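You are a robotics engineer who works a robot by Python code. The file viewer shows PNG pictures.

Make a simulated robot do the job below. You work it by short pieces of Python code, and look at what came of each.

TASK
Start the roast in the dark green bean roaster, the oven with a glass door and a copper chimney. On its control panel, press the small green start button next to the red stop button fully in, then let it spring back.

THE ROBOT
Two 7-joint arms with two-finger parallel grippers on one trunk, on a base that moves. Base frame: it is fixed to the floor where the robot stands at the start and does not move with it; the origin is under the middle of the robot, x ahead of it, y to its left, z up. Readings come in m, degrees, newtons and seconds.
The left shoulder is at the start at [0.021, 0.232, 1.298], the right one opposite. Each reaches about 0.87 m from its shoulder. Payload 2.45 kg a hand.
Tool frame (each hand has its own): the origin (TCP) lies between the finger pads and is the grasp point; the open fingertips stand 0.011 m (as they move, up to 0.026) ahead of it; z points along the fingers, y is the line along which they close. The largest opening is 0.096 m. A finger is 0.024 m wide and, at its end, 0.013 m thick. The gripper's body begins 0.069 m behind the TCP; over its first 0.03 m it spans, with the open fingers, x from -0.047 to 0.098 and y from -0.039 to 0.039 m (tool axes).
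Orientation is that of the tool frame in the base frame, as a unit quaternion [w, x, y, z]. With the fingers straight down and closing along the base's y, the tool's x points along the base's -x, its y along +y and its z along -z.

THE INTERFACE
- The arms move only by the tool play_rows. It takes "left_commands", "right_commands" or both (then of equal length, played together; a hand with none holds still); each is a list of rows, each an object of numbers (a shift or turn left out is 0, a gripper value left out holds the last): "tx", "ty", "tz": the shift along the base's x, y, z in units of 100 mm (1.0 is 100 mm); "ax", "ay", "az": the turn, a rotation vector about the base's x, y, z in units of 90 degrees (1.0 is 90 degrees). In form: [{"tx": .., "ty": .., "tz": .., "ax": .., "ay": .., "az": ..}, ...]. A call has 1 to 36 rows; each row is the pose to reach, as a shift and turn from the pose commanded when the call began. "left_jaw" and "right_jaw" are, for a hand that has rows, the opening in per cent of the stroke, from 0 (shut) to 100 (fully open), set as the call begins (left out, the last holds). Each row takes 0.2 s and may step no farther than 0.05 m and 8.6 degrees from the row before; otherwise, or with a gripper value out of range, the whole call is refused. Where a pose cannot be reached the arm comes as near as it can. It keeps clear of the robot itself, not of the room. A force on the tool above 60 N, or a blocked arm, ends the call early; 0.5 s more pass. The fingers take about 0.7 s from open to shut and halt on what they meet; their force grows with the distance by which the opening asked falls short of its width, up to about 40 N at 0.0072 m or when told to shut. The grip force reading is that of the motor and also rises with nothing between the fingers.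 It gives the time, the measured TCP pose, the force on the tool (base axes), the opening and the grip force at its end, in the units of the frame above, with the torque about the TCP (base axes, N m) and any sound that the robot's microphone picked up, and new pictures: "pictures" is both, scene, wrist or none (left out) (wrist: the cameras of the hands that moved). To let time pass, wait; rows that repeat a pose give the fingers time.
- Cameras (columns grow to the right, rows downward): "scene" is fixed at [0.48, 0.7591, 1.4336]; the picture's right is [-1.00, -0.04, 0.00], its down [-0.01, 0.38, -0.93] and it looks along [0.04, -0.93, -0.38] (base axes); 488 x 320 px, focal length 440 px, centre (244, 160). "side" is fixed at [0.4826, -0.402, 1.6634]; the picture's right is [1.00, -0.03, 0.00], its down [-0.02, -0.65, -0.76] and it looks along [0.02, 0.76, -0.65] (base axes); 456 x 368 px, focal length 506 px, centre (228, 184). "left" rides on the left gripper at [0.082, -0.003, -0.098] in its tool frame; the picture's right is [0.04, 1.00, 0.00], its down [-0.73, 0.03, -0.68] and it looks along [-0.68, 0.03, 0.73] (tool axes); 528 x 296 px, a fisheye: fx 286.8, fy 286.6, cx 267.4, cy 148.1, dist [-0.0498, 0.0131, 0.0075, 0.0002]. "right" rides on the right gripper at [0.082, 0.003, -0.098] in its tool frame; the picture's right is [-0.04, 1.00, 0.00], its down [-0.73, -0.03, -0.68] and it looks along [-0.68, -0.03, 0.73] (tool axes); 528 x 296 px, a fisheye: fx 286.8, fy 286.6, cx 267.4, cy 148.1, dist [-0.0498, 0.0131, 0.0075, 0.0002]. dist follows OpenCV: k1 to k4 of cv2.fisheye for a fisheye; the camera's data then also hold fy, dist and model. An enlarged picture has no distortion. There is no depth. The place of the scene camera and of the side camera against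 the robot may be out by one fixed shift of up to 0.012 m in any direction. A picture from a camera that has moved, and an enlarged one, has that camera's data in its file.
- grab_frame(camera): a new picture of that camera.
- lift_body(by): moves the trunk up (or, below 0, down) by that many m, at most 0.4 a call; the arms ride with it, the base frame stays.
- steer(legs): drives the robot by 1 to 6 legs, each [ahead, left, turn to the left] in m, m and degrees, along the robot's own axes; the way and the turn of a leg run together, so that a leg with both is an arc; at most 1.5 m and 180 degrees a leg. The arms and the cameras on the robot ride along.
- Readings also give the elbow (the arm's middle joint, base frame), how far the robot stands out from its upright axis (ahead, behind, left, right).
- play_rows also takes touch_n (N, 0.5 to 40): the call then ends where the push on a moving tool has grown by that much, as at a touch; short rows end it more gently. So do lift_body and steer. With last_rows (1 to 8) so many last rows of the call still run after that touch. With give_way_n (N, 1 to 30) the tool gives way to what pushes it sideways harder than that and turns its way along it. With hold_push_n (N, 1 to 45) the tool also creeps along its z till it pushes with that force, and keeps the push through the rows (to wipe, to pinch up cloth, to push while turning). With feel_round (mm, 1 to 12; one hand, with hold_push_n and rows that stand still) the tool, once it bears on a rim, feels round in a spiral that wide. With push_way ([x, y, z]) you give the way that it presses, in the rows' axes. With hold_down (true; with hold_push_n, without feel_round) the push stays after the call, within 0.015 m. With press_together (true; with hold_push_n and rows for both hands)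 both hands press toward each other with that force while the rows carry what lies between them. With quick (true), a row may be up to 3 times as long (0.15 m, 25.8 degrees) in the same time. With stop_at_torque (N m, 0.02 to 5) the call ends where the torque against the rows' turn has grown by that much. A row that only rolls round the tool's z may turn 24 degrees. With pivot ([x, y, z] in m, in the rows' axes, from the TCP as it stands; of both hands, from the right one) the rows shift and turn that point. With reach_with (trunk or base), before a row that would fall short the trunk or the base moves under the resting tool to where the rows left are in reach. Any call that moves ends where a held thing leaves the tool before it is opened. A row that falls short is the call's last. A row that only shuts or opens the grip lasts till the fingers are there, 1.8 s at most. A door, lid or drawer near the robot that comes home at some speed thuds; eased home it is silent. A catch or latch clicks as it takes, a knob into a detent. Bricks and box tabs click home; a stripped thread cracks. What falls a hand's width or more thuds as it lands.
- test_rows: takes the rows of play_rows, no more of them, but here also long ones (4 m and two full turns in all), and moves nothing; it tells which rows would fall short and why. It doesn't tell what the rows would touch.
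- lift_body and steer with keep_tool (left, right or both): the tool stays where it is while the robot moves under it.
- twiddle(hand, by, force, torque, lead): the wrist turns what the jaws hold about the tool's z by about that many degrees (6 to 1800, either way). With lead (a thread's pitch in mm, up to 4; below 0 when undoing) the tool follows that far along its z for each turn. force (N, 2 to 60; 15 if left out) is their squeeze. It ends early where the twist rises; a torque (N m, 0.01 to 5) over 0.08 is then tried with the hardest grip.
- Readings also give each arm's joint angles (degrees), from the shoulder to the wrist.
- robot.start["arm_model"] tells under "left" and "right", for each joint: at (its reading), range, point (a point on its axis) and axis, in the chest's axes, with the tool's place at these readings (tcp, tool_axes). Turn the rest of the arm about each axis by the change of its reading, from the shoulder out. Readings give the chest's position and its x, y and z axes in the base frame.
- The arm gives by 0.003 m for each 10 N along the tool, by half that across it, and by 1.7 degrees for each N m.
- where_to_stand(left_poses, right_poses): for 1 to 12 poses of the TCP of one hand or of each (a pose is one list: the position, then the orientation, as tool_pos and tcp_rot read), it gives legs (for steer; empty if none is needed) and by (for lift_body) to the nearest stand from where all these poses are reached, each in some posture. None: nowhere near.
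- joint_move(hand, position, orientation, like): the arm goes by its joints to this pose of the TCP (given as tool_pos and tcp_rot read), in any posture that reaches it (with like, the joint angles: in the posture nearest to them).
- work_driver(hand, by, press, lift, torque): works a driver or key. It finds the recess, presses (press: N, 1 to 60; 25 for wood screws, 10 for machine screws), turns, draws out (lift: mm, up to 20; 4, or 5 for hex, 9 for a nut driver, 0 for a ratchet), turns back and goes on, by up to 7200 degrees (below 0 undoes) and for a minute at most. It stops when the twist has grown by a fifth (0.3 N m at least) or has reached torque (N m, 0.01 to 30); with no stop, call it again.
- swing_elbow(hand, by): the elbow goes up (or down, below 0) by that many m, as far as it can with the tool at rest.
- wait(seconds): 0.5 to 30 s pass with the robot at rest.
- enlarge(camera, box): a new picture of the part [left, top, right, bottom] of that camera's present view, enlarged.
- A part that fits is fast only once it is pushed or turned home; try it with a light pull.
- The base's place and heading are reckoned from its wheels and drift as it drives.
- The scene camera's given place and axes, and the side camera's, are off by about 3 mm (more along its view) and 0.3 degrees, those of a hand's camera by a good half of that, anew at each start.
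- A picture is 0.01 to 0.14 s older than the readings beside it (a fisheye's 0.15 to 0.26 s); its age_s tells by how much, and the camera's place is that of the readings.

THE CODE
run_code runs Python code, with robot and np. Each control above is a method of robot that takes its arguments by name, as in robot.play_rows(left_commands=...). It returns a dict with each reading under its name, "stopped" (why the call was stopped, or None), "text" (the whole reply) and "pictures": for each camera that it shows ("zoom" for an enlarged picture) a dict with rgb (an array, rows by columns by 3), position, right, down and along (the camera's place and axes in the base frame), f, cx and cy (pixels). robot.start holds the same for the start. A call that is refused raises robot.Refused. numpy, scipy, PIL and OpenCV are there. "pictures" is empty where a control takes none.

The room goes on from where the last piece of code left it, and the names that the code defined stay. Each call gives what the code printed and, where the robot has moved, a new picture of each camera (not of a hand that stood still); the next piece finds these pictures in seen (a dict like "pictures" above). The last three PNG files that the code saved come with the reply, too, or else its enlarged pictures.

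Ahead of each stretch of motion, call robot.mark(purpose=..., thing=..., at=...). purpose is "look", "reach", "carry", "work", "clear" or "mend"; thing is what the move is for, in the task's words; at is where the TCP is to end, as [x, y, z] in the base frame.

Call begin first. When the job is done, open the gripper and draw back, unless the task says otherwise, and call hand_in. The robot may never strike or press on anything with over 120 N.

Request:
begin()

```text
The code runs in /workdir/runs/start0.
time_s: 0.0
left_tool_pos: [0.3672, 0.3293, 1.215]
left_tcp_rot: [0.0, 0.0, 1.0, -0.001]
left_force: [-0.7, -0.1, 0.1]
left_wrist_torque: [0.02, -0.02, 0.0]
left_finger_gap: 0.0958
left_finger_force: 0.2
left_joint angles: [-15.6, 125.9, 22.0, 121.3, 121.1, -74.8, 39.1]
left_elbow: [0.106, 0.5042, 1.4915]
right_tool_pos: [0.446, -0.0753, 1.1822]
right_tcp_rot: [-0.001, 0.0, 1.0, -0.001]
right_force: [-0.6, 0.2, -0.1]
right_wrist_torque: [0.02, 0.01, 0.0]
right_finger_gap: 0.0961
right_finger_force: 0.1
right_joint angles: [96.0, 28.8, -81.4, 103.2, -82.5, 99.8, -104.5]
right_elbow: [0.3338, -0.3723, 1.333]
trunk travel left (down, up): [-0.465, 0.102]
robot x, y, heading: [0.0017, -0.0013, -0.1]
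stands out: [0.493, 0.313, 0.589, 0.435]
chest position: [0.0058, 0.0023, 1.2959]
chest axes: [[1.0, 0.0, -0.0084], [0.0, 1.0, -0.0015], [0.0084, 0.0015, 1.0]]
at 0 s; pictures: scene, right, left, side
```

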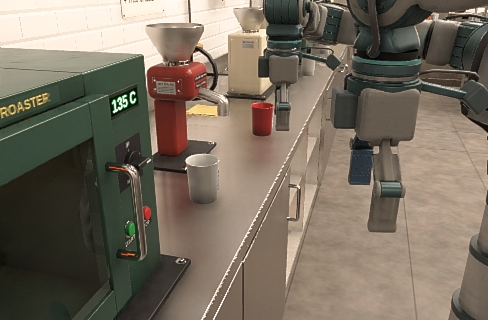

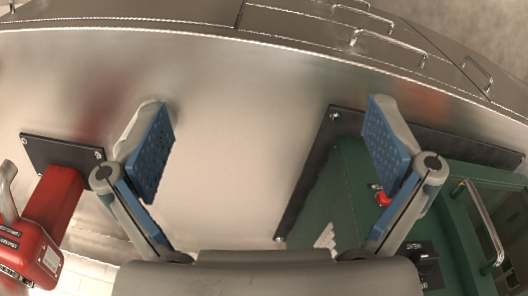

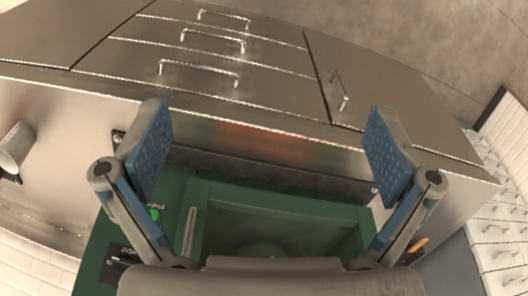

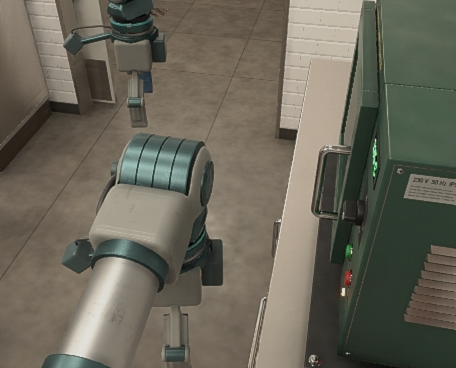

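```python
from PIL import Image
import json
print(robot.start.keys())
for k,v in robot.start['pictures'].items():
    print(k,{a:(b if a!='rgb' else b.shape) for a,b in v.items()})
z1=robot.enlarge(camera='scene',box=[100,180,180,260])
z2=robot.enlarge(camera='side',box=[310,230,390,310])
z3=robot.enlarge(camera='scene',box=[40,60,240,320])
for i,z in enumerate([z1,z2,z3]):
    p=z['pictures']['zoom']
    print({a:(b if a!='rgb' else b.shape) for a,b in p.items()})
    Image.fromarray(p['rgb']).save(f'z{i}.png')
print(robot.start['arm_model'])
```

```text
dict_keys(['stopped', 'text', 'time_s', 'left_tool_pos', 'left_tcp_rot', 'left_force', 'left_wrist_torque', 'left_finger_gap', 'left_finger_force', 'left_joint angles', 'left_elbow', 'right_tool_pos', 'right_tcp_rot', 'right_force', 'right_wrist_torque', 'right_finger_gap', 'right_finger_force', 'right_joint angles', 'right_elbow', 'trunk travel left (down, up)', 'robot x, y, heading', 'stands out', 'chest position', 'chest axes', 'pictures', 'arm_model'])
scene {'position': array([0.48  , 0.7591, 1.4336]), 'right': array([-0.9993, -0.0383,  0.    ]), 'down': array([-0.0145,  0.3778, -0.9258]), 'along': array([ 0.0355, -0.9251, -0.3781]), 'f': 439.6, 'cx': 244.0, 'cy': 160.0, 'age_s': 0.123, 'rgb': (320, 488, 3)}
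right {'position': array([ 0.3646, -0.0706,  1.2817]), 'right': array([ 0.0423,  0.9991, -0.0018]), 'down': array([ 0.7341, -0.0299,  0.6784]), 'along': array([ 0.6777, -0.03  , -0.7347]), 'f': 286.8, 'cx': 267.4, 'cy': 148.1, 'fy': 286.6, 'dist': array([-0.0498,  0.0131,  0.0075,  0.0002]), 'model': 'fisheye', 'age_s': 0.207, 'rgb': (296, 528, 3)}
left {'position': array([0.2867, 0.3283, 1.3144]), 'right': array([-0.0408,  0.9992, -0.001 ]), 'down': array([0.7329, 0.0306, 0.6796]), 'along': array([ 0.679 ,  0.027 , -0.7336]), 'f': 286.8, 'cx': 267.4, 'cy': 148.1, 'fy': 286.6, 'dist': array([-0.0498,  0.0131,  0.0075,  0.0002]), 'model': 'fisheye', 'age_s': 0.169, 'rgb': (296, 528, 3)}
side {'position': array([ 0.4826, -0.402 ,  1.6634]), 'right': array([ 0.9996, -0.0292,  0.    ]), 'down': array([-0.0189, -0.6479, -0.7615]), 'along': array([ 0.0223,  0.7611, -0.6482]), 'f': 505.5, 'cx': 228.0, 'cy': 184.0, 'age_s': 0.127, 'rgb': (368, 456, 3)}
{'position': array([0.48  , 0.7591, 1.4336]), 'right': array([-0.9993, -0.0383,  0.    ]), 'down': array([-0.0145,  0.3778, -0.9258]), 'along': array([ 0.0355, -0.9251, -0.3781]), 'f': 1758.4, 'cx': 660.0, 'cy': -80.0, 'age_s': 0.123, 'rgb': (320, 488, 3)}
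{'position': array([ 0.4826, -0.402 ,  1.6634]), 'right': array([ 0.9996, -0.0292,  0.    ]), 'down': array([-0.0189, -0.6479, -0.7615]), 'along': array([ 0.0223,  0.7611, -0.6482]), 'f': 2325.5, 'cx': -333.2, 'cy': -211.6, 'age_s': 0.127, 'rgb': (368, 456, 3)}
{'position': array([0.48  , 0.7591, 1.4336]), 'right': array([-0.9993, -0.0383,  0.    ]), 'down': array([-0.0145,  0.3778, -0.9258]), 'along': array([ 0.0355, -0.9251, -0.3781]), 'f': 541.0, 'cx': 300.3, 'cy': 123.1, 'age_s': 0.123, 'rgb': (320, 488, 3)}
{'left': {'at': [-15.64, 125.87, 21.98, 121.28, 121.13, -74.79, 39.08], 'range': [[-66.0, 170.0], [-23.0, 147.0], [-147.0, 147.0], [2.0, 144.0], [-164.0, 164.0], [-115.0, 115.0], [-172.0, 172.0]], 'point': [[0.0156, 0.1595, 0.0015], [0.0156, 0.2305, 0.0016], [0.0317, 0.3138, 0.0599], [0.0988, 0.5017, 0.1972], [0.1945, 0.4576, 0.1867], [0.3565, 0.3267, 0.1317], [0.3571, 0.3268, 0.0767]], 'axis': [[0.0, -1.0, -0.0015], [0.9639, 0.0004, -0.2664], [-0.1561, -0.8095, -0.5659], [0.1606, 0.5446, -0.8232], [-0.7519, 0.6078, 0.2554], [-0.6304, -0.7763, -0.0085], [-0.0109, -0.002, 0.9999]], 'slides': [False, False, False, False, False, False, False], 'tcp': [0.3587, 0.3271, -0.0749], 'tool_axes': [[-0.9999, 0.0001, -0.0109], [0.0001, 1.0, 0.002], [0.0109, 0.002, -0.9999]]}, 'right': {'at': [96.02, 28.77, -81.42, 103.21, -82.54, 99.78, -104.54], 'range': [[-66.0, 170.0], [-23.0, 147.0], [-147.0, 147.0], [2.0, 144.0], [-164.0, 164.0], [-115.0, 115.0], [-172.0, 172.0]], 'point': [[0.0156, -0.1633, 0.001], [0.0156, -0.2343, 0.0009], [0.1053, -0.2838, 0.0106], [0.3286, -0.3731, 0.0394], [0.3825, -0.2847, 0.0612], [0.4354, -0.0793, 0.0988], [0.436, -0.0792, 0.0438]], 'axis': [[0.0, -1.0, -0.0015], [0.1083, 0.0014, -0.9941], [0.8714, -0.4814, 0.0942], [-0.1784, -0.1322, 0.975], [0.2457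, 0.9536, 0.1742], [-0.9679, 0.2512, -0.01], [0.0108, 0.0018, -0.9999]], 'slides': [False, False, False, False, False, False, False], 'tcp': [0.4376, -0.0789, -0.1078], 'tool_axes': [[-0.9999, 0.0001, -0.0108], [0.0001, 1.0, 0.0018], [0.0108, 0.0018, -0.9999]]}}
at 0 s; pictures: z0.png, z1.png, z2.png
```

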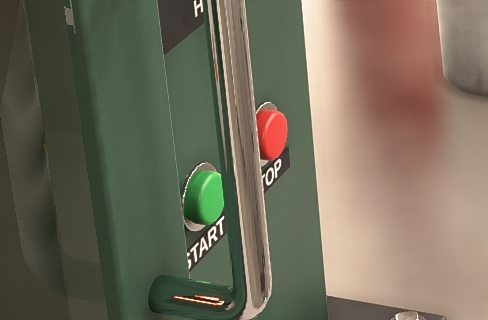

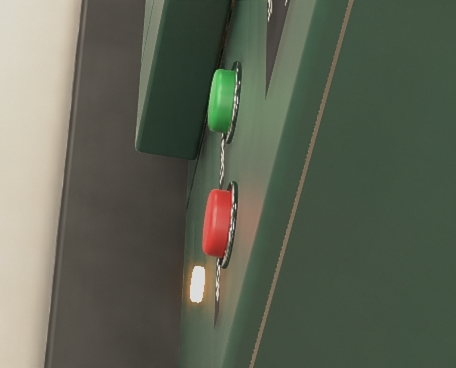

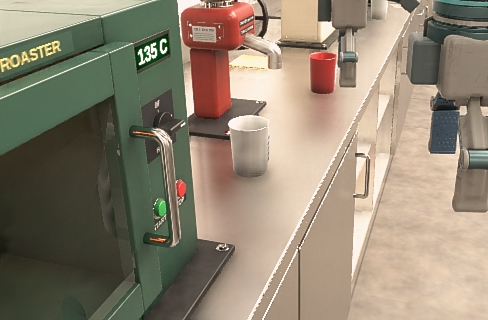

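```python
import cv2
def ray(p,u,v):
    if p.get('model')=='fisheye':
        K=np.array([[p['f'],0,p['cx']],[0,p['fy'],p['cy']],[0,0,1]])
        x,y=cv2.fisheye.undistortPoints(np.array([[[u,v]]],float),K,np.array(p['dist']))[0,0]
    else:
        x=(u-p['cx'])/p['f'];y=(v-p['cy'])/p.get('fy',p['f'])
    d=np.array(p['right'])*x+np.array(p['down'])*y+np.array(p['along'])
    return np.array(p['position']),d/np.linalg.norm(d)
def tri(*rs):
    A=np.zeros((3,3));b=np.zeros(3)
    for o,d in rs:
        M=np.eye(3)-np.outer(d,d);A+=M;b+=M@o
    x=np.linalg.solve(A,b)
    return x.round(4),[round(float(np.linalg.norm(np.cross(x-o,d))),4) for o,d in rs]
def proj(p,X):
    d=np.array(X)-p['position'];c=np.array([d@p['right'],d@p['down'],d@p['along']])
    if p.get('model')=='fisheye':
        K=np.array([[p['f'],0,p['cx']],[0,p['fy'],p['cy']],[0,0,1]])
        return cv2.fisheye.projectPoints(c.reshape(1,1,3),np.zeros(3),np.zeros(3),K,np.array(p['dist']))[0].ravel()
    return np.array([p['cx']+p['f']*c[0]/c[2],p['cy']+p.get('fy',p['f'])*c[1]/c[2]])
P1,P2,P3=[z['pictures']['zoom'] for z in (z1,z2,z3)]
print('green',tri(ray(P1,210,198),ray(P2,213,100)))
print('red',tri(ray(P1,274,135),ray(P2,208,222)))
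S=robot.start['pictures']
print('handle top',tri(ray(P3,165,135),ray(S['side'],322,151)))
print('handle bot',tri(ray(P3,175,243),ray(S['side'],315,213)))
z4=robot.enlarge(camera='left',box=[110,170,230,280])
z5=robot.enlarge(camera='right',box=[340,150,528,296])
z6=robot.enlarge(camera='side',box=[280,120,420,368])
for i,z in enumerate([z4,z5,z6]):
    p=z['pictures']['zoom']
    print({a:(b if a!='rgb' else b.shape) for a,b in p.items()})
    Image.fromarray(p['rgb']).resize((p['rgb'].shape[1]*2,p['rgb'].shape[0]*2),Image.LANCZOS).save(f'z{i}.png')
```

```text
green (array([0.6892, 0.14  , 1.0541]), [0.0001, 0.0001])
red (array([0.676 , 0.0864, 1.0541]), [0.0004, 0.0004])
handle top (array([0.6476, 0.2213, 1.1967]), [0.0016, 0.0016])
handle bot (array([0.6502, 0.2249, 1.0596]), [0.001, 0.001])
{'position': array([0.2867, 0.3283, 1.3144]), 'right': array([-0.0408,  0.9992, -0.001 ]), 'down': array([0.7329, 0.0306, 0.6796]), 'along': array([ 0.679 ,  0.027 , -0.7336]), 'f': 947.8, 'cx': 652.4, 'cy': -46.4, 'age_s': 0.169, 'rgb': (528, 528, 3)}
{'position': array([ 0.3646, -0.0706,  1.2817]), 'right': array([ 0.0423,  0.9991, -0.0018]), 'down': array([ 0.7341, -0.0299,  0.6784]), 'along': array([ 0.6777, -0.03  , -0.7347]), 'f': 391.5, 'cx': -101.9, 'cy': 83.6, 'age_s': 0.207, 'rgb': (528, 528, 3)}
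{'position': array([ 0.4826, -0.402 ,  1.6634]), 'right': array([ 0.9996, -0.0292,  0.    ]), 'down': array([-0.0189, -0.6479, -0.7615]), 'along': array([ 0.0223,  0.7611, -0.6482]), 'f': 750.1, 'cx': 117.7, 'cy': 95.0, 'age_s': 0.127, 'rgb': (368, 456, 3)}
at 0 s; pictures: z0.png, z1.png, z2.png
```

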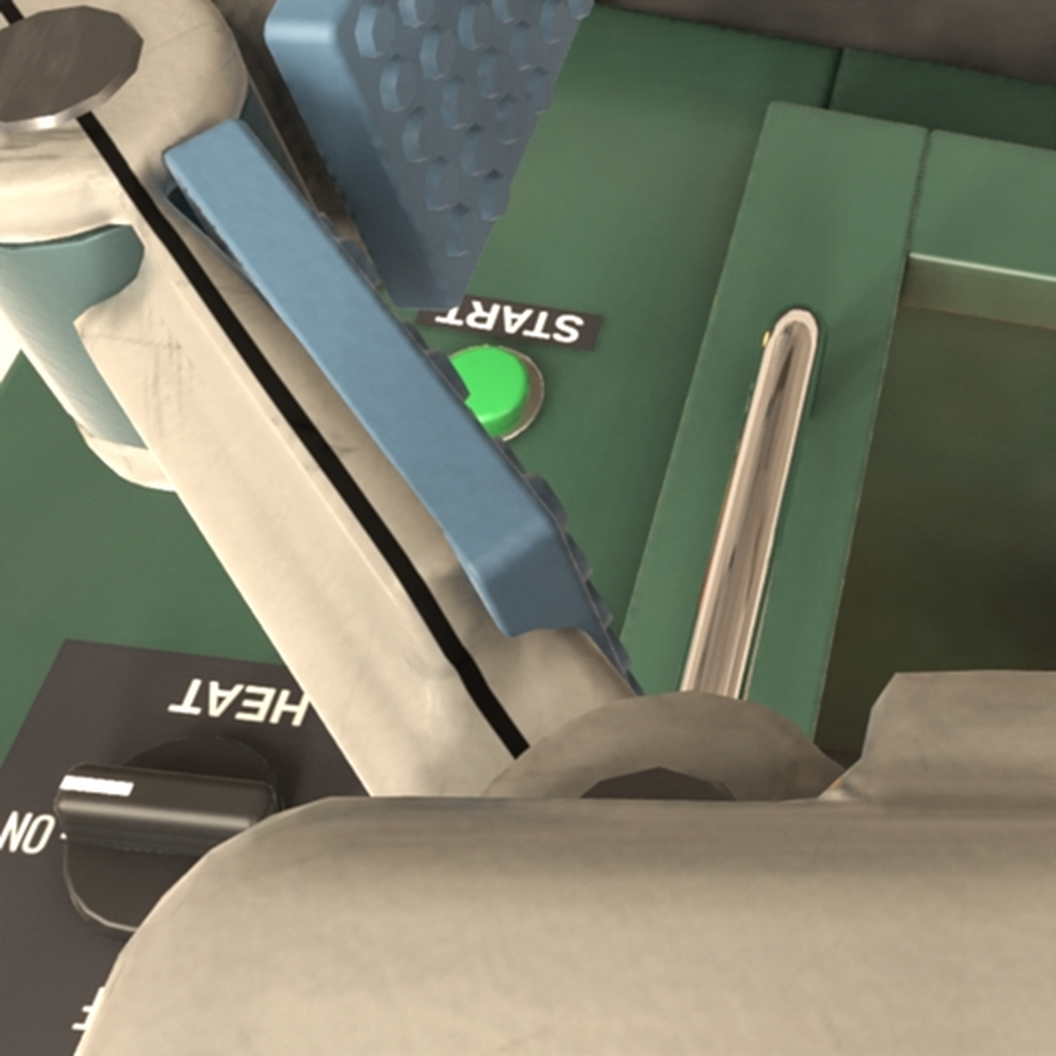

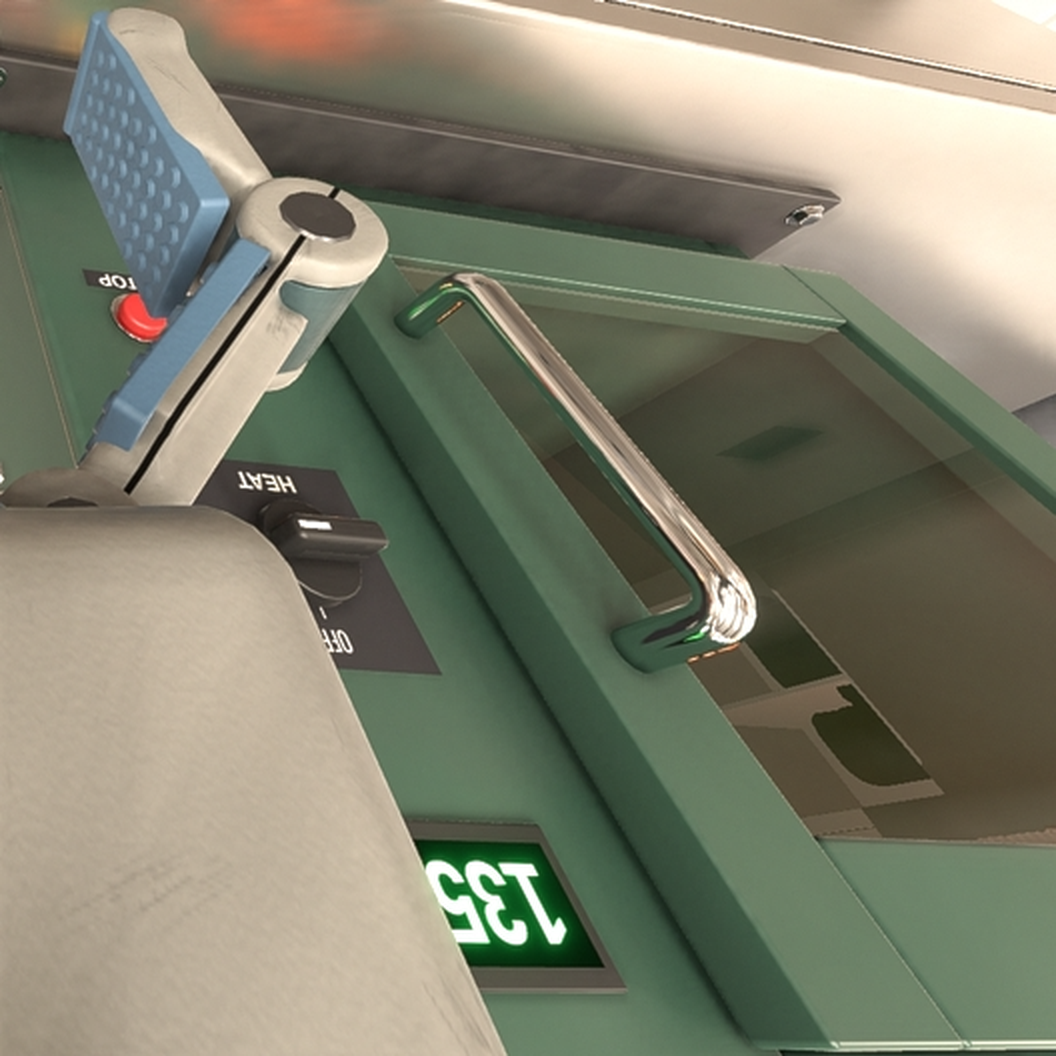

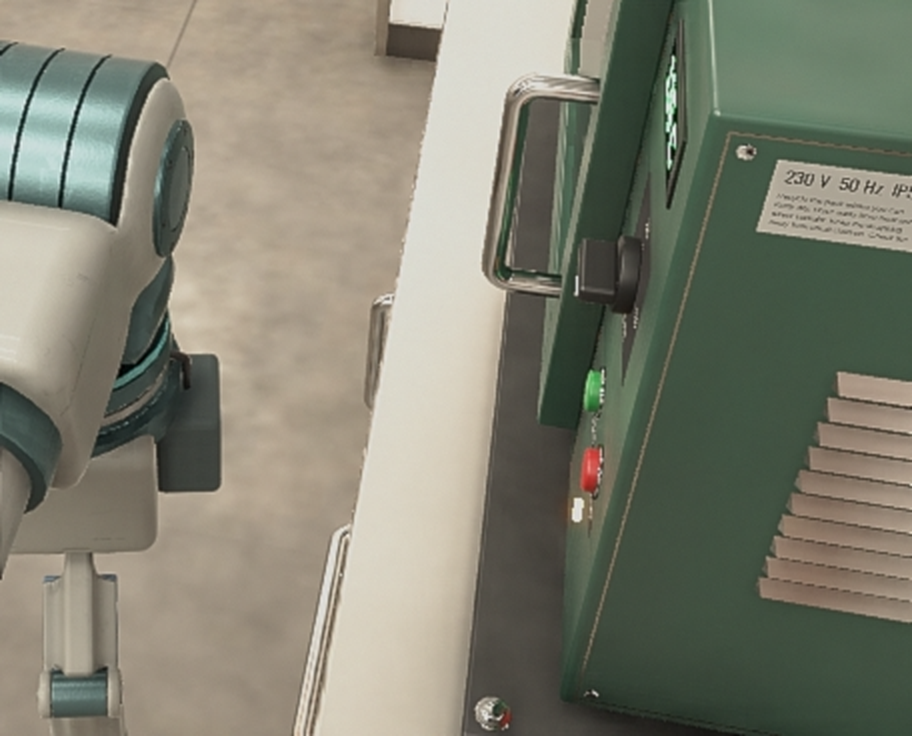

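```python
P4,P5,P6=[z['pictures']['zoom'] for z in (z4,z5,z6)]
G=np.array([0.6892,0.14,1.0541]);Rb=np.array([0.676,0.0864,1.0541])
print(proj(P4,G)*2,proj(P5,Rb)*2, proj(P5,G)*2)
print(tri(ray(P1,210,198),ray(P2,213,100),ray(P4,487/2,389/2)))
print(tri(ray(P1,274,135),ray(P2,208,222),ray(P5,145/2,314/2)))
def hit(r,z):
    o,d=r;return o+d*(z-o[2])/d[2]
def yaw(p,a,b,z=0.92):
    A=hit(ray(p,*a),z);B=hit(ray(p,*b),z);d=B-A
    return A.round(3),B.round(3),np.degrees(np.arctan(d[0]/d[1]))
print('plate edge side',yaw(P6,(463/2,730/2),(505/2,295/2)))
print('counter edge side',yaw(S['side'],(263,367),(310,60)))
print('plate edge right',yaw(P5,(220/2,93/2),(833/2,190/2)))
print('door bottom left',yaw(P4,(772/2,102/2),(1055/2,151/2),1.0))
print('door bottom left',yaw(S['left'],(190,177),(371,207),1.0))
print('counter scene',yaw(S['scene'],(203,318),(322,95),.92))
print('knob',tri(ray(P4,165/2,800/2),ray(P5,335/2,532/2)))
print('handle bottom',tri(ray(P4,797/2,325/2),ray(P5,470/2,285/2)))
z7=robot.enlarge(camera='scene',box=[0,0,488,320])
z8=robot.enlarge(camera='scene',box=[80,80,180,200])
z9=robot.enlarge(camera='right',box=[350,165,410,225])
for i,z in enumerate([z7,z8,z9]):
    p=z['pictures']['zoom']
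    Image.fromarray(p['rgb']).resize((p['rgb'].shape[1]*2,p['rgb'].shape[0]*2),Image.LANCZOS).save(f'z{i}.png')
```

```text
[461.33791856 370.93615094] [153.46760016 312.88308591] [257.82226295 326.70242808]
(array([0.6902, 0.1431, 1.0551]), [0.0021, 0.003, 0.0042])
(array([0.6765, 0.0845, 1.0539]), [0.001, 0.0017, 0.0018])
plate edge side (array([0.617, 0.02 , 0.92 ]), array([0.695, 0.351, 0.92 ]), np.float64(13.237695062836451))
counter edge side (array([0.551, 0.02 , 0.92 ]), array([0.787, 1.073, 0.92 ]), np.float64(12.663805554935076))
plate edge right (array([0.65 , 0.162, 0.92 ]), array([0.745, 0.581, 0.92 ]), np.float64(12.821086108990091))
door bottom left (array([0.65, 0.21, 1.  ]), array([0.666, 0.279, 1.   ]), np.float64(12.94491548330418))
door bottom left (array([0.651, 0.21 , 1.   ]), array([0.73 , 0.555, 1.   ]), np.float64(13.067479820781493))
counter scene (array([0.569, 0.191, 0.92 ]), array([ 0.183, -1.344,  0.92 ]), np.float64(14.132309262510715))
knob (array([0.6762, 0.1202, 1.159 ]), [0.0019, 0.0019])
handle bottom (array([0.6609, 0.2251, 1.0559]), [0.0017, 0.0017])
at 0 s; pictures: z0.png, z1.png, z2.png
```

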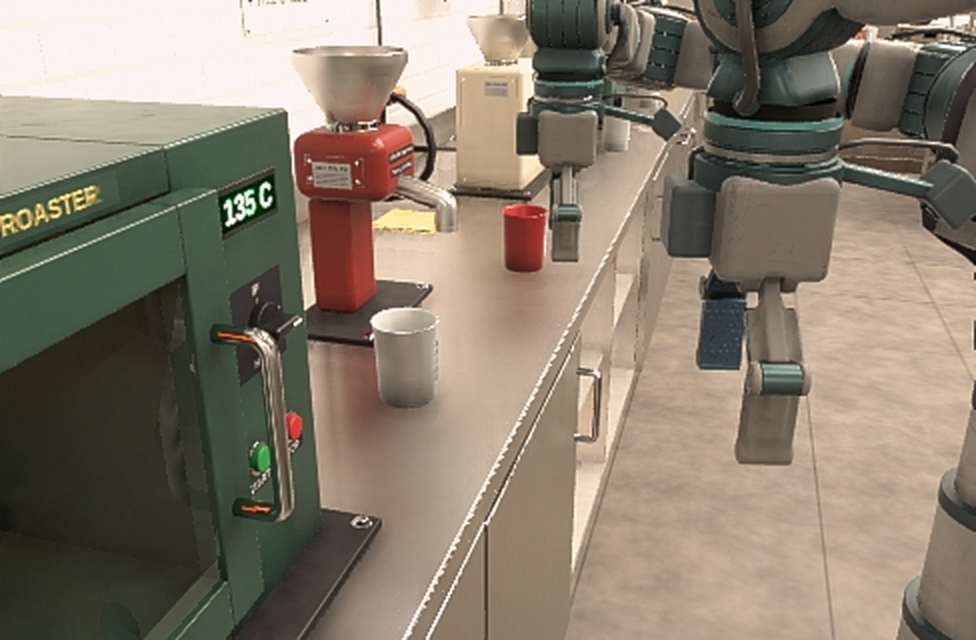

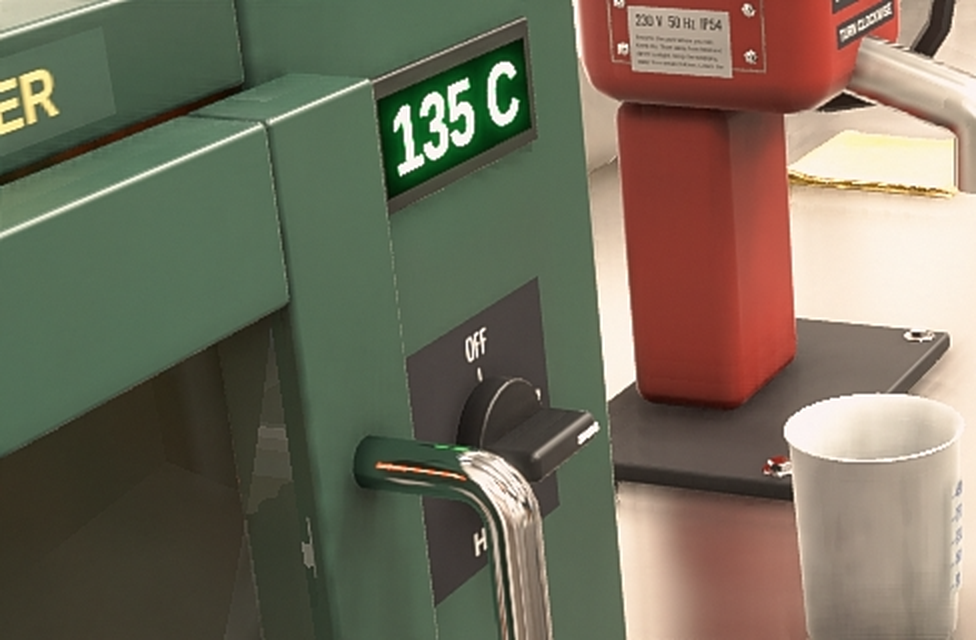

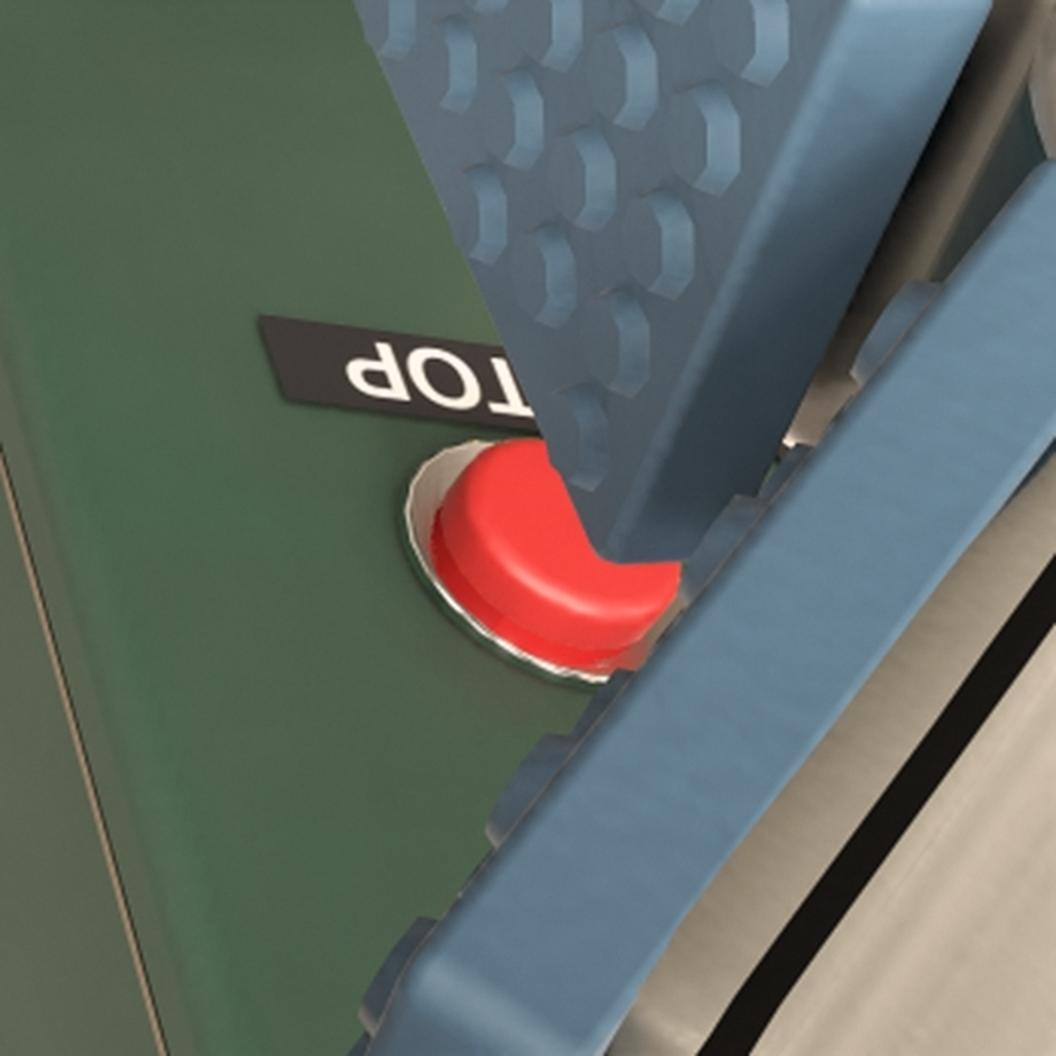

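```python
print('bolt',tri(ray(S['scene'],181,261),ray(S['side'],314,360),ray(S['right'],333,115),ray(S['left'],117,138)))
print('bolt hands',tri(ray(S['right'],333,115),ray(S['left'],117,138)))
print('bolt fixed',tri(ray(S['scene'],181,261),ray(S['side'],314,360)))
from scipy.spatial.transform import Rotation as Ro
th=np.radians(13);n=np.array([np.cos(th),-np.sin(th),0]);t=np.array([np.sin(th),np.cos(th),0]);up=np.array([0,0,1.])
def q2R(q): return Ro.from_quat([q[1],q[2],q[3],q[0]])
def R2q(R):
    q=R.as_quat();return [q[3],q[0],q[1],q[2]]
def toolR(pitch,roll=0):
    a=np.radians(pitch);z=n*np.cos(a)-up*np.sin(a);y=t;x=np.cross(y,z)
    return Ro.from_matrix(np.c_[x,y,z])*Ro.from_euler('z',roll,degrees=True)
def rows(p0,R0,p1,R1,N,ease=True):
    rv=(R1*R0.inv()).as_rotvec()/(np.pi/2);d=(np.array(p1)-np.array(p0))*10
    out=[]
    for i in range(1,N+1):
        s=i/N
        if ease: s=0.5*s+0.5*(3*s*s-2*s**3)
        out.append(dict(zip(['tx','ty','tz','ax','ay','az'],map(float,np.r_[d*s,rv*s]))))
    return out
st=robot.start
G=np.array([0.694,0.143,1.053])
for hand in ['left','right']:
  for pitch,roll in [(0,0),(10,0),(20,0),(0,90),(0,-90)]:
    R1=toolR(pitch,roll)
    r=robot.test_rows(**{hand+'_commands':rows(st[hand+'_tool_pos'],q2R(st[hand+'_tcp_rot']),G-0.10*n,R1,20)+rows(st[hand+'_tool_pos'],q2R(st[hand+'_tcp_rot']),G,R1,1)})
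    print(hand,pitch,roll,r['text'])
# camera extents
for uv in [(487,100),(478,117),(457,95),(473,82)]:
    o,d=ray(S['scene'],*uv);X=o+d*(0.329-o[1])/d[1];print(uv,q2R(st['left_tcp_rot']).inv().apply(X-st['left_tool_pos']).round(3))
for uv in [(341,62),(335,71),(326,62),(283,130)]:
    o,d=ray(S['scene'],*uv);X=o+d*(-0.075-o[1])/d[1];print(uv,q2R(st['right_tcp_rot']).inv().apply(X-st['right_tool_pos']).round(3))
```

```text
bolt (array([0.6361, 0.0294, 0.9154]), [0.0024, 0.0031, 0.0064, 0.006])
bolt hands (array([0.6461, 0.0264, 0.9046]), [0.0031, 0.0031])
bolt fixed (array([0.6338, 0.0313, 0.9174]), [0.0005, 0.0005])
left 0 0 left hand would fall short: row 17, 18, 19, 20, 21 (row 17: joint 1, 2 at its end (1 is at the shoulder); short by 0.017 m and 4.0 degrees; another posture of the arm reaches the last pose; with reach_with the robot looks for a place from which the rows are in reach)
left 10 0 left hand would fall short: row 18, 19, 20, 21 (row 18: joint 1, 2 at its end (1 is at the shoulder); short by 0.016 m and 4.0 degrees; another posture of the arm reaches the last pose; with reach_with the robot looks for a place from which the rows are in reach)
left 20 0 left hand would fall short: row 19, 20, 21 (row 19: joint 1, 2 at its end (1 is at the shoulder); short by 0.013 m and 3.0 degrees; another posture of the arm reaches the last pose; with reach_with the robot looks for a place from which the rows are in reach)
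left 0 90 left hand would fall short: row 15, 16, 17, 18, 19, 20, 21 (row 15: joint 1, 2 at its end (1 is at the shoulder); short by 0.012 m and 4.0 degrees; another posture of the arm reaches the last pose; with reach_with the robot looks for a place from which the rows are in reach)
left 0 -90 left hand would fall short: row 17, 18, 19, 20, 21 (row 17: joint 1, 2 at its end (1 is at the shoulder); short by 0.01 m and 3.0 degrees; another posture of the arm reaches the last pose; with reach_with the robot looks for a place from which the rows are in reach)
right 0 0 right hand would fall short: row 19, 20, 21 (row 19: joint 2, 5 at its end (1 is at the shoulder); short by 0.007 m and 2.0 degrees; the last pose is in reach with the trunk moved by -0.2 m; with reach_with the robot looks for a place from which the rows are in reach)
right 10 0 right hand would fall short: row 21 (row 21: joint 2, 5 at its end (1 is at the shoulder); short by 0.081 m and 0.0 degrees; the last pose is in reach with the trunk moved by -0.2 m; with reach_with the robot looks for a place from which the rows are in reach)
right 20 0 right hand would fall short: row 21 (row 21: joint 2, 5 at its end (1 is at the shoulder); short by 0.026 m and 0.0 degrees; the last pose is in reach with the trunk moved by -0.05 m; with reach_with the robot looks for a place from which the rows are in reach)
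right 0 90 right hand would fall short: row 19, 20, 21 (row 19: joint 2, 5 at its end (1 is at the shoulder); short by 0.005 m and 2.0 degrees; the last pose is in reach with the trunk moved by -0.1 m; with reach_with the robot looks for a place from which the rows are in reach)
right 0 -90 right hand would fall short: row 18, 19, 20, 21 (row 18: joint 2, 5 at its end (1 is at the shoulder); short by 0.005 m and 1.0 degrees; the last pose is in reach with the trunk moved by -0.2 m; with reach_with the robot looks for a place from which the rows are in reach)
(487, 100) [ 0.109 -0.001 -0.11 ]
(478, 117) [ 0.104 -0.    -0.093]
(457, 95) [ 0.079 -0.001 -0.115]
(473, 82) [ 0.092 -0.001 -0.128]
(341, 62) [ 0.115  0.    -0.11 ]
(335, 71) [ 0.105  0.    -0.094]
(326, 62) [ 0.087  0.    -0.11 ]
(283, 130) [0.012 0.    0.024]
at 0 s; pictures: scene, side
```

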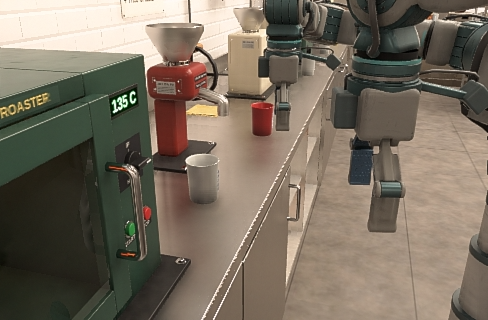

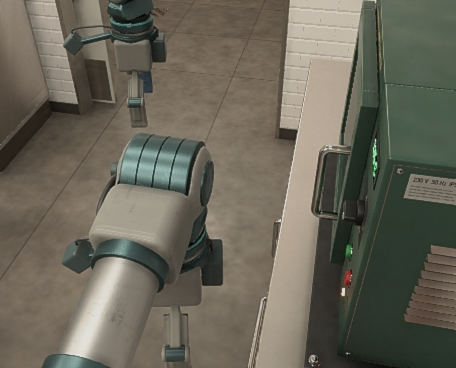

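```python
from scipy.optimize import least_squares, minimize
AM=st['arm_model'];C=np.array(st['chest position']);CA=np.array(st['chest axes']).T
def fk(hand,q,C=C,CA=CA):
    m=AM[hand];R=np.eye(3);p=np.zeros(3);pts=[]
    for i in range(7):
        a=np.array(m['axis'][i]);a/=np.linalg.norm(a);c=np.array(m['point'][i])
        pts.append(C+CA@(R@c+p))
        Ri=Ro.from_rotvec(a*np.radians(q[i]-m['at'][i])).as_matrix()
        p=p+R@(c-Ri@c);R=R@Ri
    return C+CA@(R@np.array(m['tcp'])+p),Ro.from_matrix(CA@R@np.array(m['tool_axes']).T),np.array(pts)
for h in ['left','right']: print(fk(h,AM[h]['at'])[0],st[h+'_tool_pos'])
def ik(hand,p,R,q0,qref=None,w=1e-5,margin=6,C=C):
    rg=np.array(AM[hand]['range']);lo=rg[:,0]+margin;hi=rg[:,1]-margin
    qref=q0 if qref is None else qref
    def f(q):
        a,B,_=fk(hand,q,C);return np.r_[a-p,0.3*(B*R.inv()).as_rotvec(),w*(q-qref)]
    s=least_squares(f,np.clip(q0,lo+.1,hi-.1),bounds=(lo,hi))
    return s.x,np.linalg.norm(s.fun[:6])
rng=np.random.default_rng(0)
for h in ['left','right']:
  q0=np.array(AM[h]['at']);rg=np.array(AM[h]['range'])
  for pitch in [0,10,20]:
    sols=[]
    for k in range(8):
        q,e=ik(h,G-0.11*n,toolR(pitch),q0 if k==0 else rng.uniform(rg[:,0],rg[:,1]),q0)
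        if e<1e-3 and not any(np.abs(q-s).max()<5 for s in sols): sols.append(q)
    for q in sols:
        q2,e2=ik(h,G-0.01*n,toolR(pitch),q)
        print(h,pitch,q.round(0),'d',np.abs(q-q0).max().round(0),'elbow',fk(h,q)[2][3].round(2),'press',q2.round(0),round(e2,4))
```

```text
[0.36387084 0.32928765 1.21749627] [0.3672, 0.3293, 1.215]
[ 0.44249448 -0.0767617   1.18454251] [0.446, -0.0753, 1.1822]
left 0 [ 28.  42. -52. 108. 139.  37. -93.] d 132.0 elbow [0.16 0.44 1.06] press [ 39.  30. -53.  86. 139.  28. -92.] 0.0
left 0 [   7.  -17.   11.  108. -140.   35.  127.] d 261.0 elbow [0.09 0.14 0.97] press [  22.  -15.   11.   86. -140.   27.  124.] 0.0
left 10 [ 44.  48. -68. 111. 158.  46. -96.] d 135.0 elbow [0.2  0.47 1.12] press [  76.   37. -105.   90.  158.   44.  -67.] 0.0001
left 10 [ 12.  19. -18. 111.   2. -37.  20.] d 119.0 elbow [0.11 0.33 0.98] press [ 27.  13. -22.  90.   4. -31.  18.] 0.0
left 10 [   9.  -17.   10.  111. -157.   46.  142.] d 279.0 elbow [0.1  0.14 0.98] press [  24.  -17.   12.   89. -158.   39.  139.] 0.0038
left 20 [ 20.  28. -28. 113.   6. -51.  30.] d 115.0 elbow [0.15 0.38 1.01] press [ 34.  20. -31.  91.   9. -44.  26.] 0.0
at 0 s; pictures: none, as the robot has not moved
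```

```python
q0=np.array(AM['left']['at'])
for pitch,ref in [(5,[12,19,-18,111,2,-37,20]),(5,[25,45,-45,115,-20,-42,70]),(0,[12,19,-18,111,2,-37,20]),(0,[0,5,0,111,40,-37,-10])]:
    q,e=ik('left',G-0.15*n,toolR(pitch),np.array(ref,float))
    print(pitch,q.round(0),e)
    for s in np.linspace(0,1,9):
        p,R,pts=fk('left',q0+(q-q0)*s)
        print('  ',round(s,2),p.round(3),'z',R.as_matrix()[:,2].round(2),'cam',(p+R.apply([.115,0,-.11])).round(2),'elb',pts[3].round(2),'dist',round((G-p)@n,3),'lat',round((p-G)@t,3))
```

```text
5 [  3.  19. -16. 117.  -1. -30.  20.] 4.074262341458311e-07
   0.0 [0.364 0.329 1.217] z [ 0.  0. -1.] cam [0.25 0.33 1.33] elb [0.11 0.5  1.49] dist 0.364 lat 0.107
   0.12 [0.399 0.376 1.186] z [ 0.21 -0.06 -0.98] cam [0.26 0.38 1.27] elb [0.08 0.55 1.43] dist 0.339 lat 0.16
   0.25 [0.429 0.408 1.148] z [ 0.4  -0.1  -0.91] cam [0.28 0.42 1.2 ] elb [0.06 0.57 1.35] dist 0.318 lat 0.198
   0.38 [0.454 0.422 1.106] z [ 0.55 -0.13 -0.82] cam [0.3  0.43 1.13] elb [0.05 0.58 1.27] dist 0.297 lat 0.217
   0.5 [0.477 0.413 1.065] z [ 0.69 -0.15 -0.71] cam [0.32 0.42 1.06] elb [0.04 0.56 1.19] dist 0.272 lat 0.214
   0.62 [0.499 0.381 1.034] z [ 0.79 -0.16 -0.58] cam [0.34 0.4  1.01] elb [0.04 0.53 1.12] dist 0.244 lat 0.188
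   0.75 [0.519 0.328 1.017] z [ 0.88 -0.18 -0.44] cam [0.37 0.35 0.96] elb [0.04 0.48 1.05] dist 0.212 lat 0.141
   0.88 [0.537 0.258 1.022] z [ 0.94 -0.21 -0.27] cam [0.4  0.28 0.94] elb [0.05 0.41 1.  ] dist 0.179 lat 0.076
   1.0 [0.548 0.177 1.053] z [ 0.97 -0.22 -0.09] cam [0.43 0.2  0.95] elb [0.07 0.34 0.97] dist 0.15 lat 0.0
5 [ 19.  43. -44. 117. -29. -39.  73.] 6.326489125317143e-07
   0.0 [0.364 0.329 1.217] z [ 0.  0. -1.] cam [0.25 0.33 1.33] elb [0.11 0.5  1.49] dist 0.364 lat 0.107
   0.12 [0.399 0.399 1.188] z [ 0.21  0.05 -0.98] cam [0.26 0.38 1.27] elb [0.08 0.54 1.44] dist 0.345 lat 0.183
   0.25 [0.425 0.451 1.151] z [ 0.38  0.11 -0.92] cam [0.28 0.42 1.21] elb [0.06 0.56 1.39] dist 0.331 lat 0.239
   0.38 [0.449 0.478 1.111] z [ 0.52  0.16 -0.84] cam [0.3  0.44 1.14] elb [0.05 0.57 1.32] dist 0.314 lat 0.272
   0.5 [0.474 0.477 1.071] z [ 0.65  0.17 -0.74] cam [0.32 0.44 1.08] elb [0.05 0.57 1.26] dist 0.29 lat 0.275
   0.62 [0.501 0.443 1.04 ] z [ 0.77  0.14 -0.62] cam [0.35 0.41 1.02] elb [0.06 0.56 1.2 ] dist 0.256 lat 0.249
   0.75 [0.527 0.379 1.023] z [ 0.88  0.07 -0.47] cam [0.38 0.36 0.97] elb [0.08 0.54 1.14] dist 0.216 lat 0.192
   0.88 [0.546 0.287 1.026] z [ 0.95 -0.06 -0.3 ] cam [0.41 0.29 0.95] elb [0.1  0.5  1.09] dist 0.177 lat 0.107
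   1.0 [0.548 0.177 1.053] z [ 0.97 -0.22 -0.09] cam [0.43 0.2  0.95] elb [0.13 0.45 1.05] dist 0.15 lat -0.0
0 [  1.  17. -14. 115.  -3. -22.  19.] 7.092197912553432e-07
   0.0 [0.364 0.329 1.217] z [ 0.  0. -1.] cam [0.25 0.33 1.33] elb [0.11 0.5  1.49] dist 0.364 lat 0.107
   0.12 [0.404 0.375 1.186] z [ 0.23 -0.07 -0.97] cam [0.27 0.38 1.27] elb [0.08 0.55 1.42] dist 0.335 lat 0.161
   0.25 [0.436 0.408 1.149] z [ 0.43 -0.12 -0.9 ] cam [0.29 0.42 1.2 ] elb [0.06 0.57 1.35] dist 0.311 lat 0.2
   0.38 [0.463 0.423 1.108] z [ 0.59 -0.15 -0.79] cam [0.31 0.43 1.13] elb [0.05 0.58 1.27] dist 0.288 lat 0.221
   0.5 [0.486 0.416 1.068] z [ 0.73 -0.16 -0.67] cam [0.33 0.43 1.06] elb [0.04 0.56 1.19] dist 0.264 lat 0.219
   0.62 [0.507 0.385 1.036] z [ 0.83 -0.17 -0.52] cam [0.35 0.4  1.  ] elb [0.03 0.52 1.11] dist 0.237 lat 0.193
   0.75 [0.525 0.331 1.019] z [ 0.91 -0.19 -0.36] cam [0.38 0.35 0.95] elb [0.04 0.47 1.05] dist 0.207 lat 0.146
   0.88 [0.54  0.26  1.023] z [ 0.96 -0.21 -0.19] cam [0.41 0.28 0.93] elb [0.05 0.4  1.  ] dist 0.177 lat 0.079
   1.0 [0.548 0.177 1.053] z [ 0.97 -0.22 -0.  ] cam [0.44 0.2  0.94] elb [0.06 0.32 0.97] dist 0.15 lat 0.0
0 [ -1.   1.  -3. 115.  25. -26. -21.] 6.862171190107724e-07
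   0.0 [0.364 0.329 1.217] z [ 0.  0. -1.] cam [0.25 0.33 1.33] elb [0.11 0.5  1.49] dist 0.364 lat 0.107
   0.12 [0.398 0.362 1.188] z [ 0.21 -0.15 -0.97] cam [0.26 0.38 1.27] elb [0.08 0.55 1.41] dist 0.338 lat 0.147
   0.25 [0.427 0.384 1.152] z [ 0.4  -0.26 -0.88] cam [0.28 0.42 1.2 ] elb [0.06 0.57 1.33] dist 0.314 lat 0.175
   0.38 [0.452 0.391 1.113] z [ 0.56 -0.33 -0.76] cam [0.3  0.43 1.13] elb [0.04 0.57 1.23] dist 0.291 lat 0.187
   0.5 [0.475 0.38  1.074] z [ 0.7  -0.36 -0.61] cam [0.32 0.42 1.05] elb [0.03 0.54 1.15] dist 0.267 lat 0.181
   0.62 [0.496 0.35  1.043] z [ 0.81 -0.36 -0.46] cam [0.35 0.39 0.99] elb [0.02 0.49 1.07] dist 0.239 lat 0.157
   0.75 [0.516 0.303 1.025] z [ 0.89 -0.34 -0.3 ] cam [0.38 0.34 0.95] elb [0.03 0.42 1.01] dist 0.21 lat 0.116
   0.88 [0.533 0.243 1.027] z [ 0.95 -0.29 -0.15] cam [0.41 0.27 0.93] elb [0.03 0.33 0.97] dist 0.179 lat 0.061
   1.0 [0.548 0.177 1.053] z [ 0.97 -0.22 -0.  ] cam [0.44 0.2  0.94] elb [0.04 0.24 0.95] dist 0.15 lat 0.0
at 0 s; pictures: none, as the robot has not moved
```

```python
Rt=toolR(5)
pre=G-0.15*n+up*0.005
robot.mark(purpose='reach',thing='green start button',at=[float(v) for v in pre])
r=robot.joint_move(hand='left',position=[float(v) for v in pre],orientation=[float(v) for v in R2q(Rt)],like=[4,21,-18,117,-3,-30,24])
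print(r['text'])
```

```text
time_s: 4.5
left_tool_pos: [0.548, 0.1764, 1.0578]
left_tcp_rot: [0.671, 0.08, 0.733, -0.077]
left_force: [-0.2, -0.2, 0.8]
left_wrist_torque: [0.02, 0.01, -0.03]
left_finger_gap: 0.0958
left_finger_force: 0.0
left_joint angles: [25.6, 47.6, -52.3, 118.5, -31.2, -43.3, 80.5]
left_elbow: [0.1436, 0.4702, 1.0814]
right_tool_pos: [0.446, -0.0755, 1.1824]
right_tcp_rot: [-0.001, 0.0, 1.0, -0.001]
right_force: [0.2, -0.1, 0.4]
right_wrist_torque: [-0.03, -0.02, 0.01]
right_finger_gap: 0.0961
right_finger_force: 0.0
right_joint angles: [96.1, 28.7, -81.4, 103.2, -82.5, 99.9, -104.5]
right_elbow: [0.3338, -0.3685, 1.3328]
trunk travel left (down, up): [-0.465, 0.102]
robot x, y, heading: [0.0017, -0.0013, -0.1]
stands out: [0.573, 0.314, 0.549, 0.435]
chest position: [0.0054, 0.0008, 1.297]
chest axes: [[1.0, 0.0, -0.0085], [0.0, 1.0, -0.0009], [0.0085, 0.0009, 1.0]]
at 4 s; pictures: scene, left, side
```

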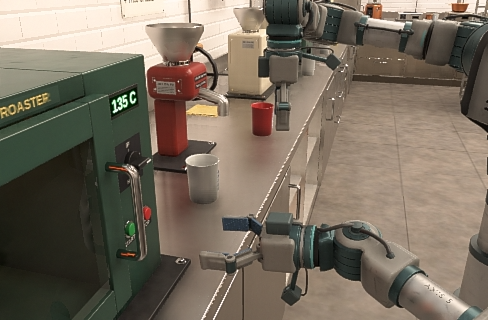

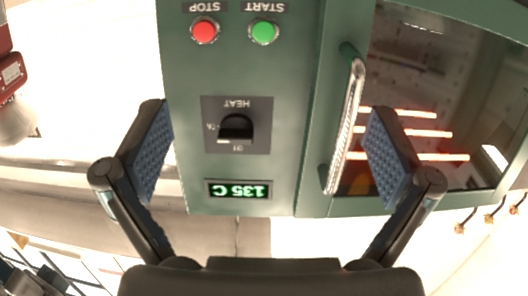

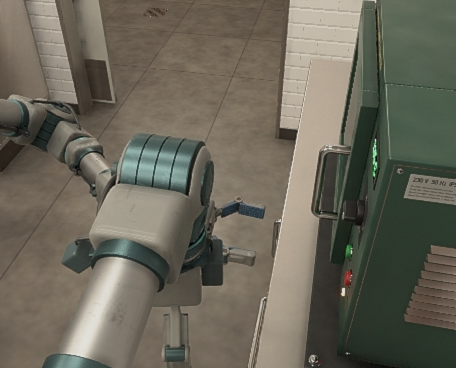

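```python
za=robot.enlarge(camera='left',box=[180,0,290,70]);PA=za['pictures']['zoom']
Image.fromarray(PA['rgb']).resize((PA['rgb'].shape[1]*2,PA['rgb'].shape[0]*2),Image.LANCZOS).save('a.png')
print(proj(PA,G)*2,proj(seen['left'],G))
```

```text
[834.88244319 589.43641402] [266.18724005  36.06695814]
at 4 s; pictures: a.png
```

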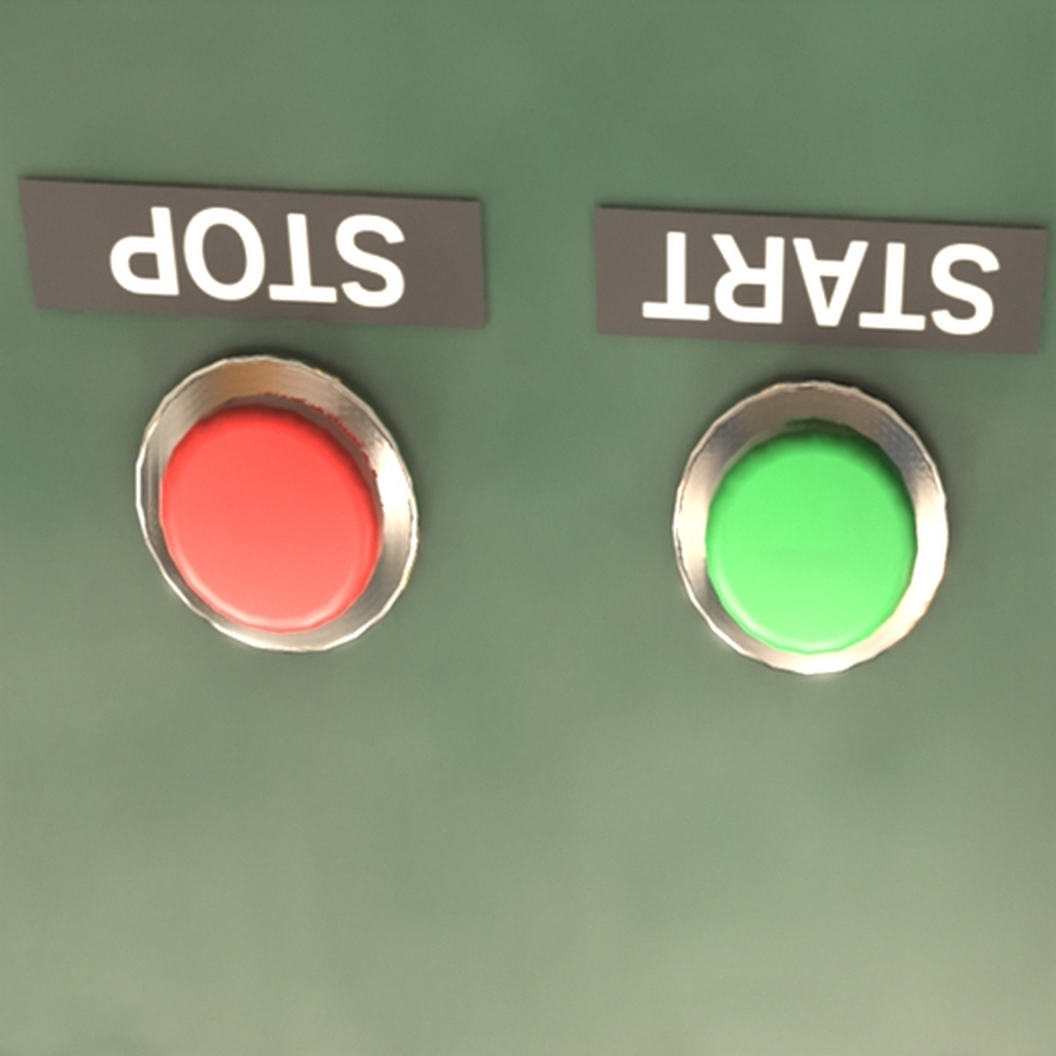

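```python
P9=z9['pictures']['zoom']
g=tri(ray(PA,810/2,549/2),ray(P4,484/2,388/2));print('green',g)
rd=tri(ray(PA,268/2,527/2),ray(P9,577/2,520/2));print('red',rd, rd[0]+0.055*t)
print(tri(ray(PA,810/2,549/2),ray(P4,484/2,388/2),(ray(P9,577/2,520/2)[0]+0.055*t,ray(P9,577/2,520/2)[1])))
for x in [.685,.69,.695,.7,.705]:
    o,d=ray(PA,810/2,549/2);a=o+d*(x-o[0])/d[0]
    o,d=ray(PA,268/2,527/2);b=o+d*((a-o)@n)/(d@n)
    print(a.round(4),b.round(4),np.linalg.norm(a-b).round(4))
```

```text
green (array([0.7015, 0.1399, 1.0509]), [0.0013, 0.0013])
red (array([0.6814, 0.0865, 1.0489]), [0.001, 0.001]) [0.69377231 0.14009035 1.0489    ]
(array([0.6973, 0.1407, 1.0497]), [0.0012, 0.0036, 0.0034])
[0.685  0.1423 1.047 ] [0.6732 0.0912 1.0473] 0.0525
[0.69   0.1412 1.0483] [0.6779 0.089  1.0486] 0.0536
[0.695  0.14   1.0497] [0.6827 0.0868 1.05  ] 0.0547
[0.7    0.1389 1.051 ] [0.6875 0.0846 1.0513] 0.0558
[0.705  0.1378 1.0523] [0.6922 0.0824 1.0526] 0.0569
at 4 s; pictures: none, as the robot has not moved
```

```python
G=np.array([0.697,0.140,1.050])
near=G-0.042*n+up*0.001
rw=rows(pre,Rt,near,Rt,9)
print(robot.test_rows(left_commands=rw+rows(pre,Rt,G-0.01*n,Rt,1))['text'])
robot.mark(purpose='reach',thing='green start button',at=[float(v) for v in near])
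r=robot.play_rows(left_commands=rw,left_jaw=0)
print(r['text'])
zs=[robot.enlarge(camera='scene',box=[100,190,200,270]),robot.enlarge(camera='side',box=[290,215,390,295]),robot.enlarge(camera='left',box=[180,30,340,170])]
for i,z in enumerate(zs):
    p=z['pictures']['zoom']
    Image.fromarray(p['rgb']).resize((p['rgb'].shape[1]*2,p['rgb'].shape[0]*2),Image.LANCZOS).save(f'z{i}.png')
```

```text
every row is in reach
time_s: 6.7
left_tool_pos: [0.6561, 0.1476, 1.0502]
left_tcp_rot: [0.669, 0.084, 0.734, -0.077]
left_force: [-0.8, 0.5, -0.6]
left_wrist_torque: [-0.01, -0.04, 0.01]
left_finger_gap: 0.0
left_finger_force: 30.2
left_joint angles: [38.0, 34.9, -54.4, 95.9, -26.8, -34.2, 77.0]
left_elbow: [0.2149, 0.4072, 1.074]
right_tool_pos: [0.4464, -0.0775, 1.1827]
right_tcp_rot: [-0.001, 0.0, 1.0, -0.001]
right_force: [-0.6, -0.7, 0.1]
right_wrist_torque: [0.01, -0.03, 0.01]
right_finger_gap: 0.0961
right_finger_force: 0.1
right_joint angles: [96.1, 28.7, -81.4, 103.3, -82.5, 99.9, -104.4]
right_elbow: [0.3338, -0.3685, 1.3328]
left joints allow a turn about the tool's z of: [320.0, -220.0]
trunk travel left (down, up): [-0.465, 0.102]
robot x, y, heading: [0.0017, -0.0013, -0.1]
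stands out: [0.684, 0.313, 0.49, 0.436]
chest position: [0.0054, 0.0003, 1.2972]
chest axes: [[1.0, 0.0, -0.0091], [0.0, 1.0, -0.0005], [0.0091, 0.0005, 1.0]]
at 7 s; pictures: scene, left, side, z0.png, z1.png, z2.png
```

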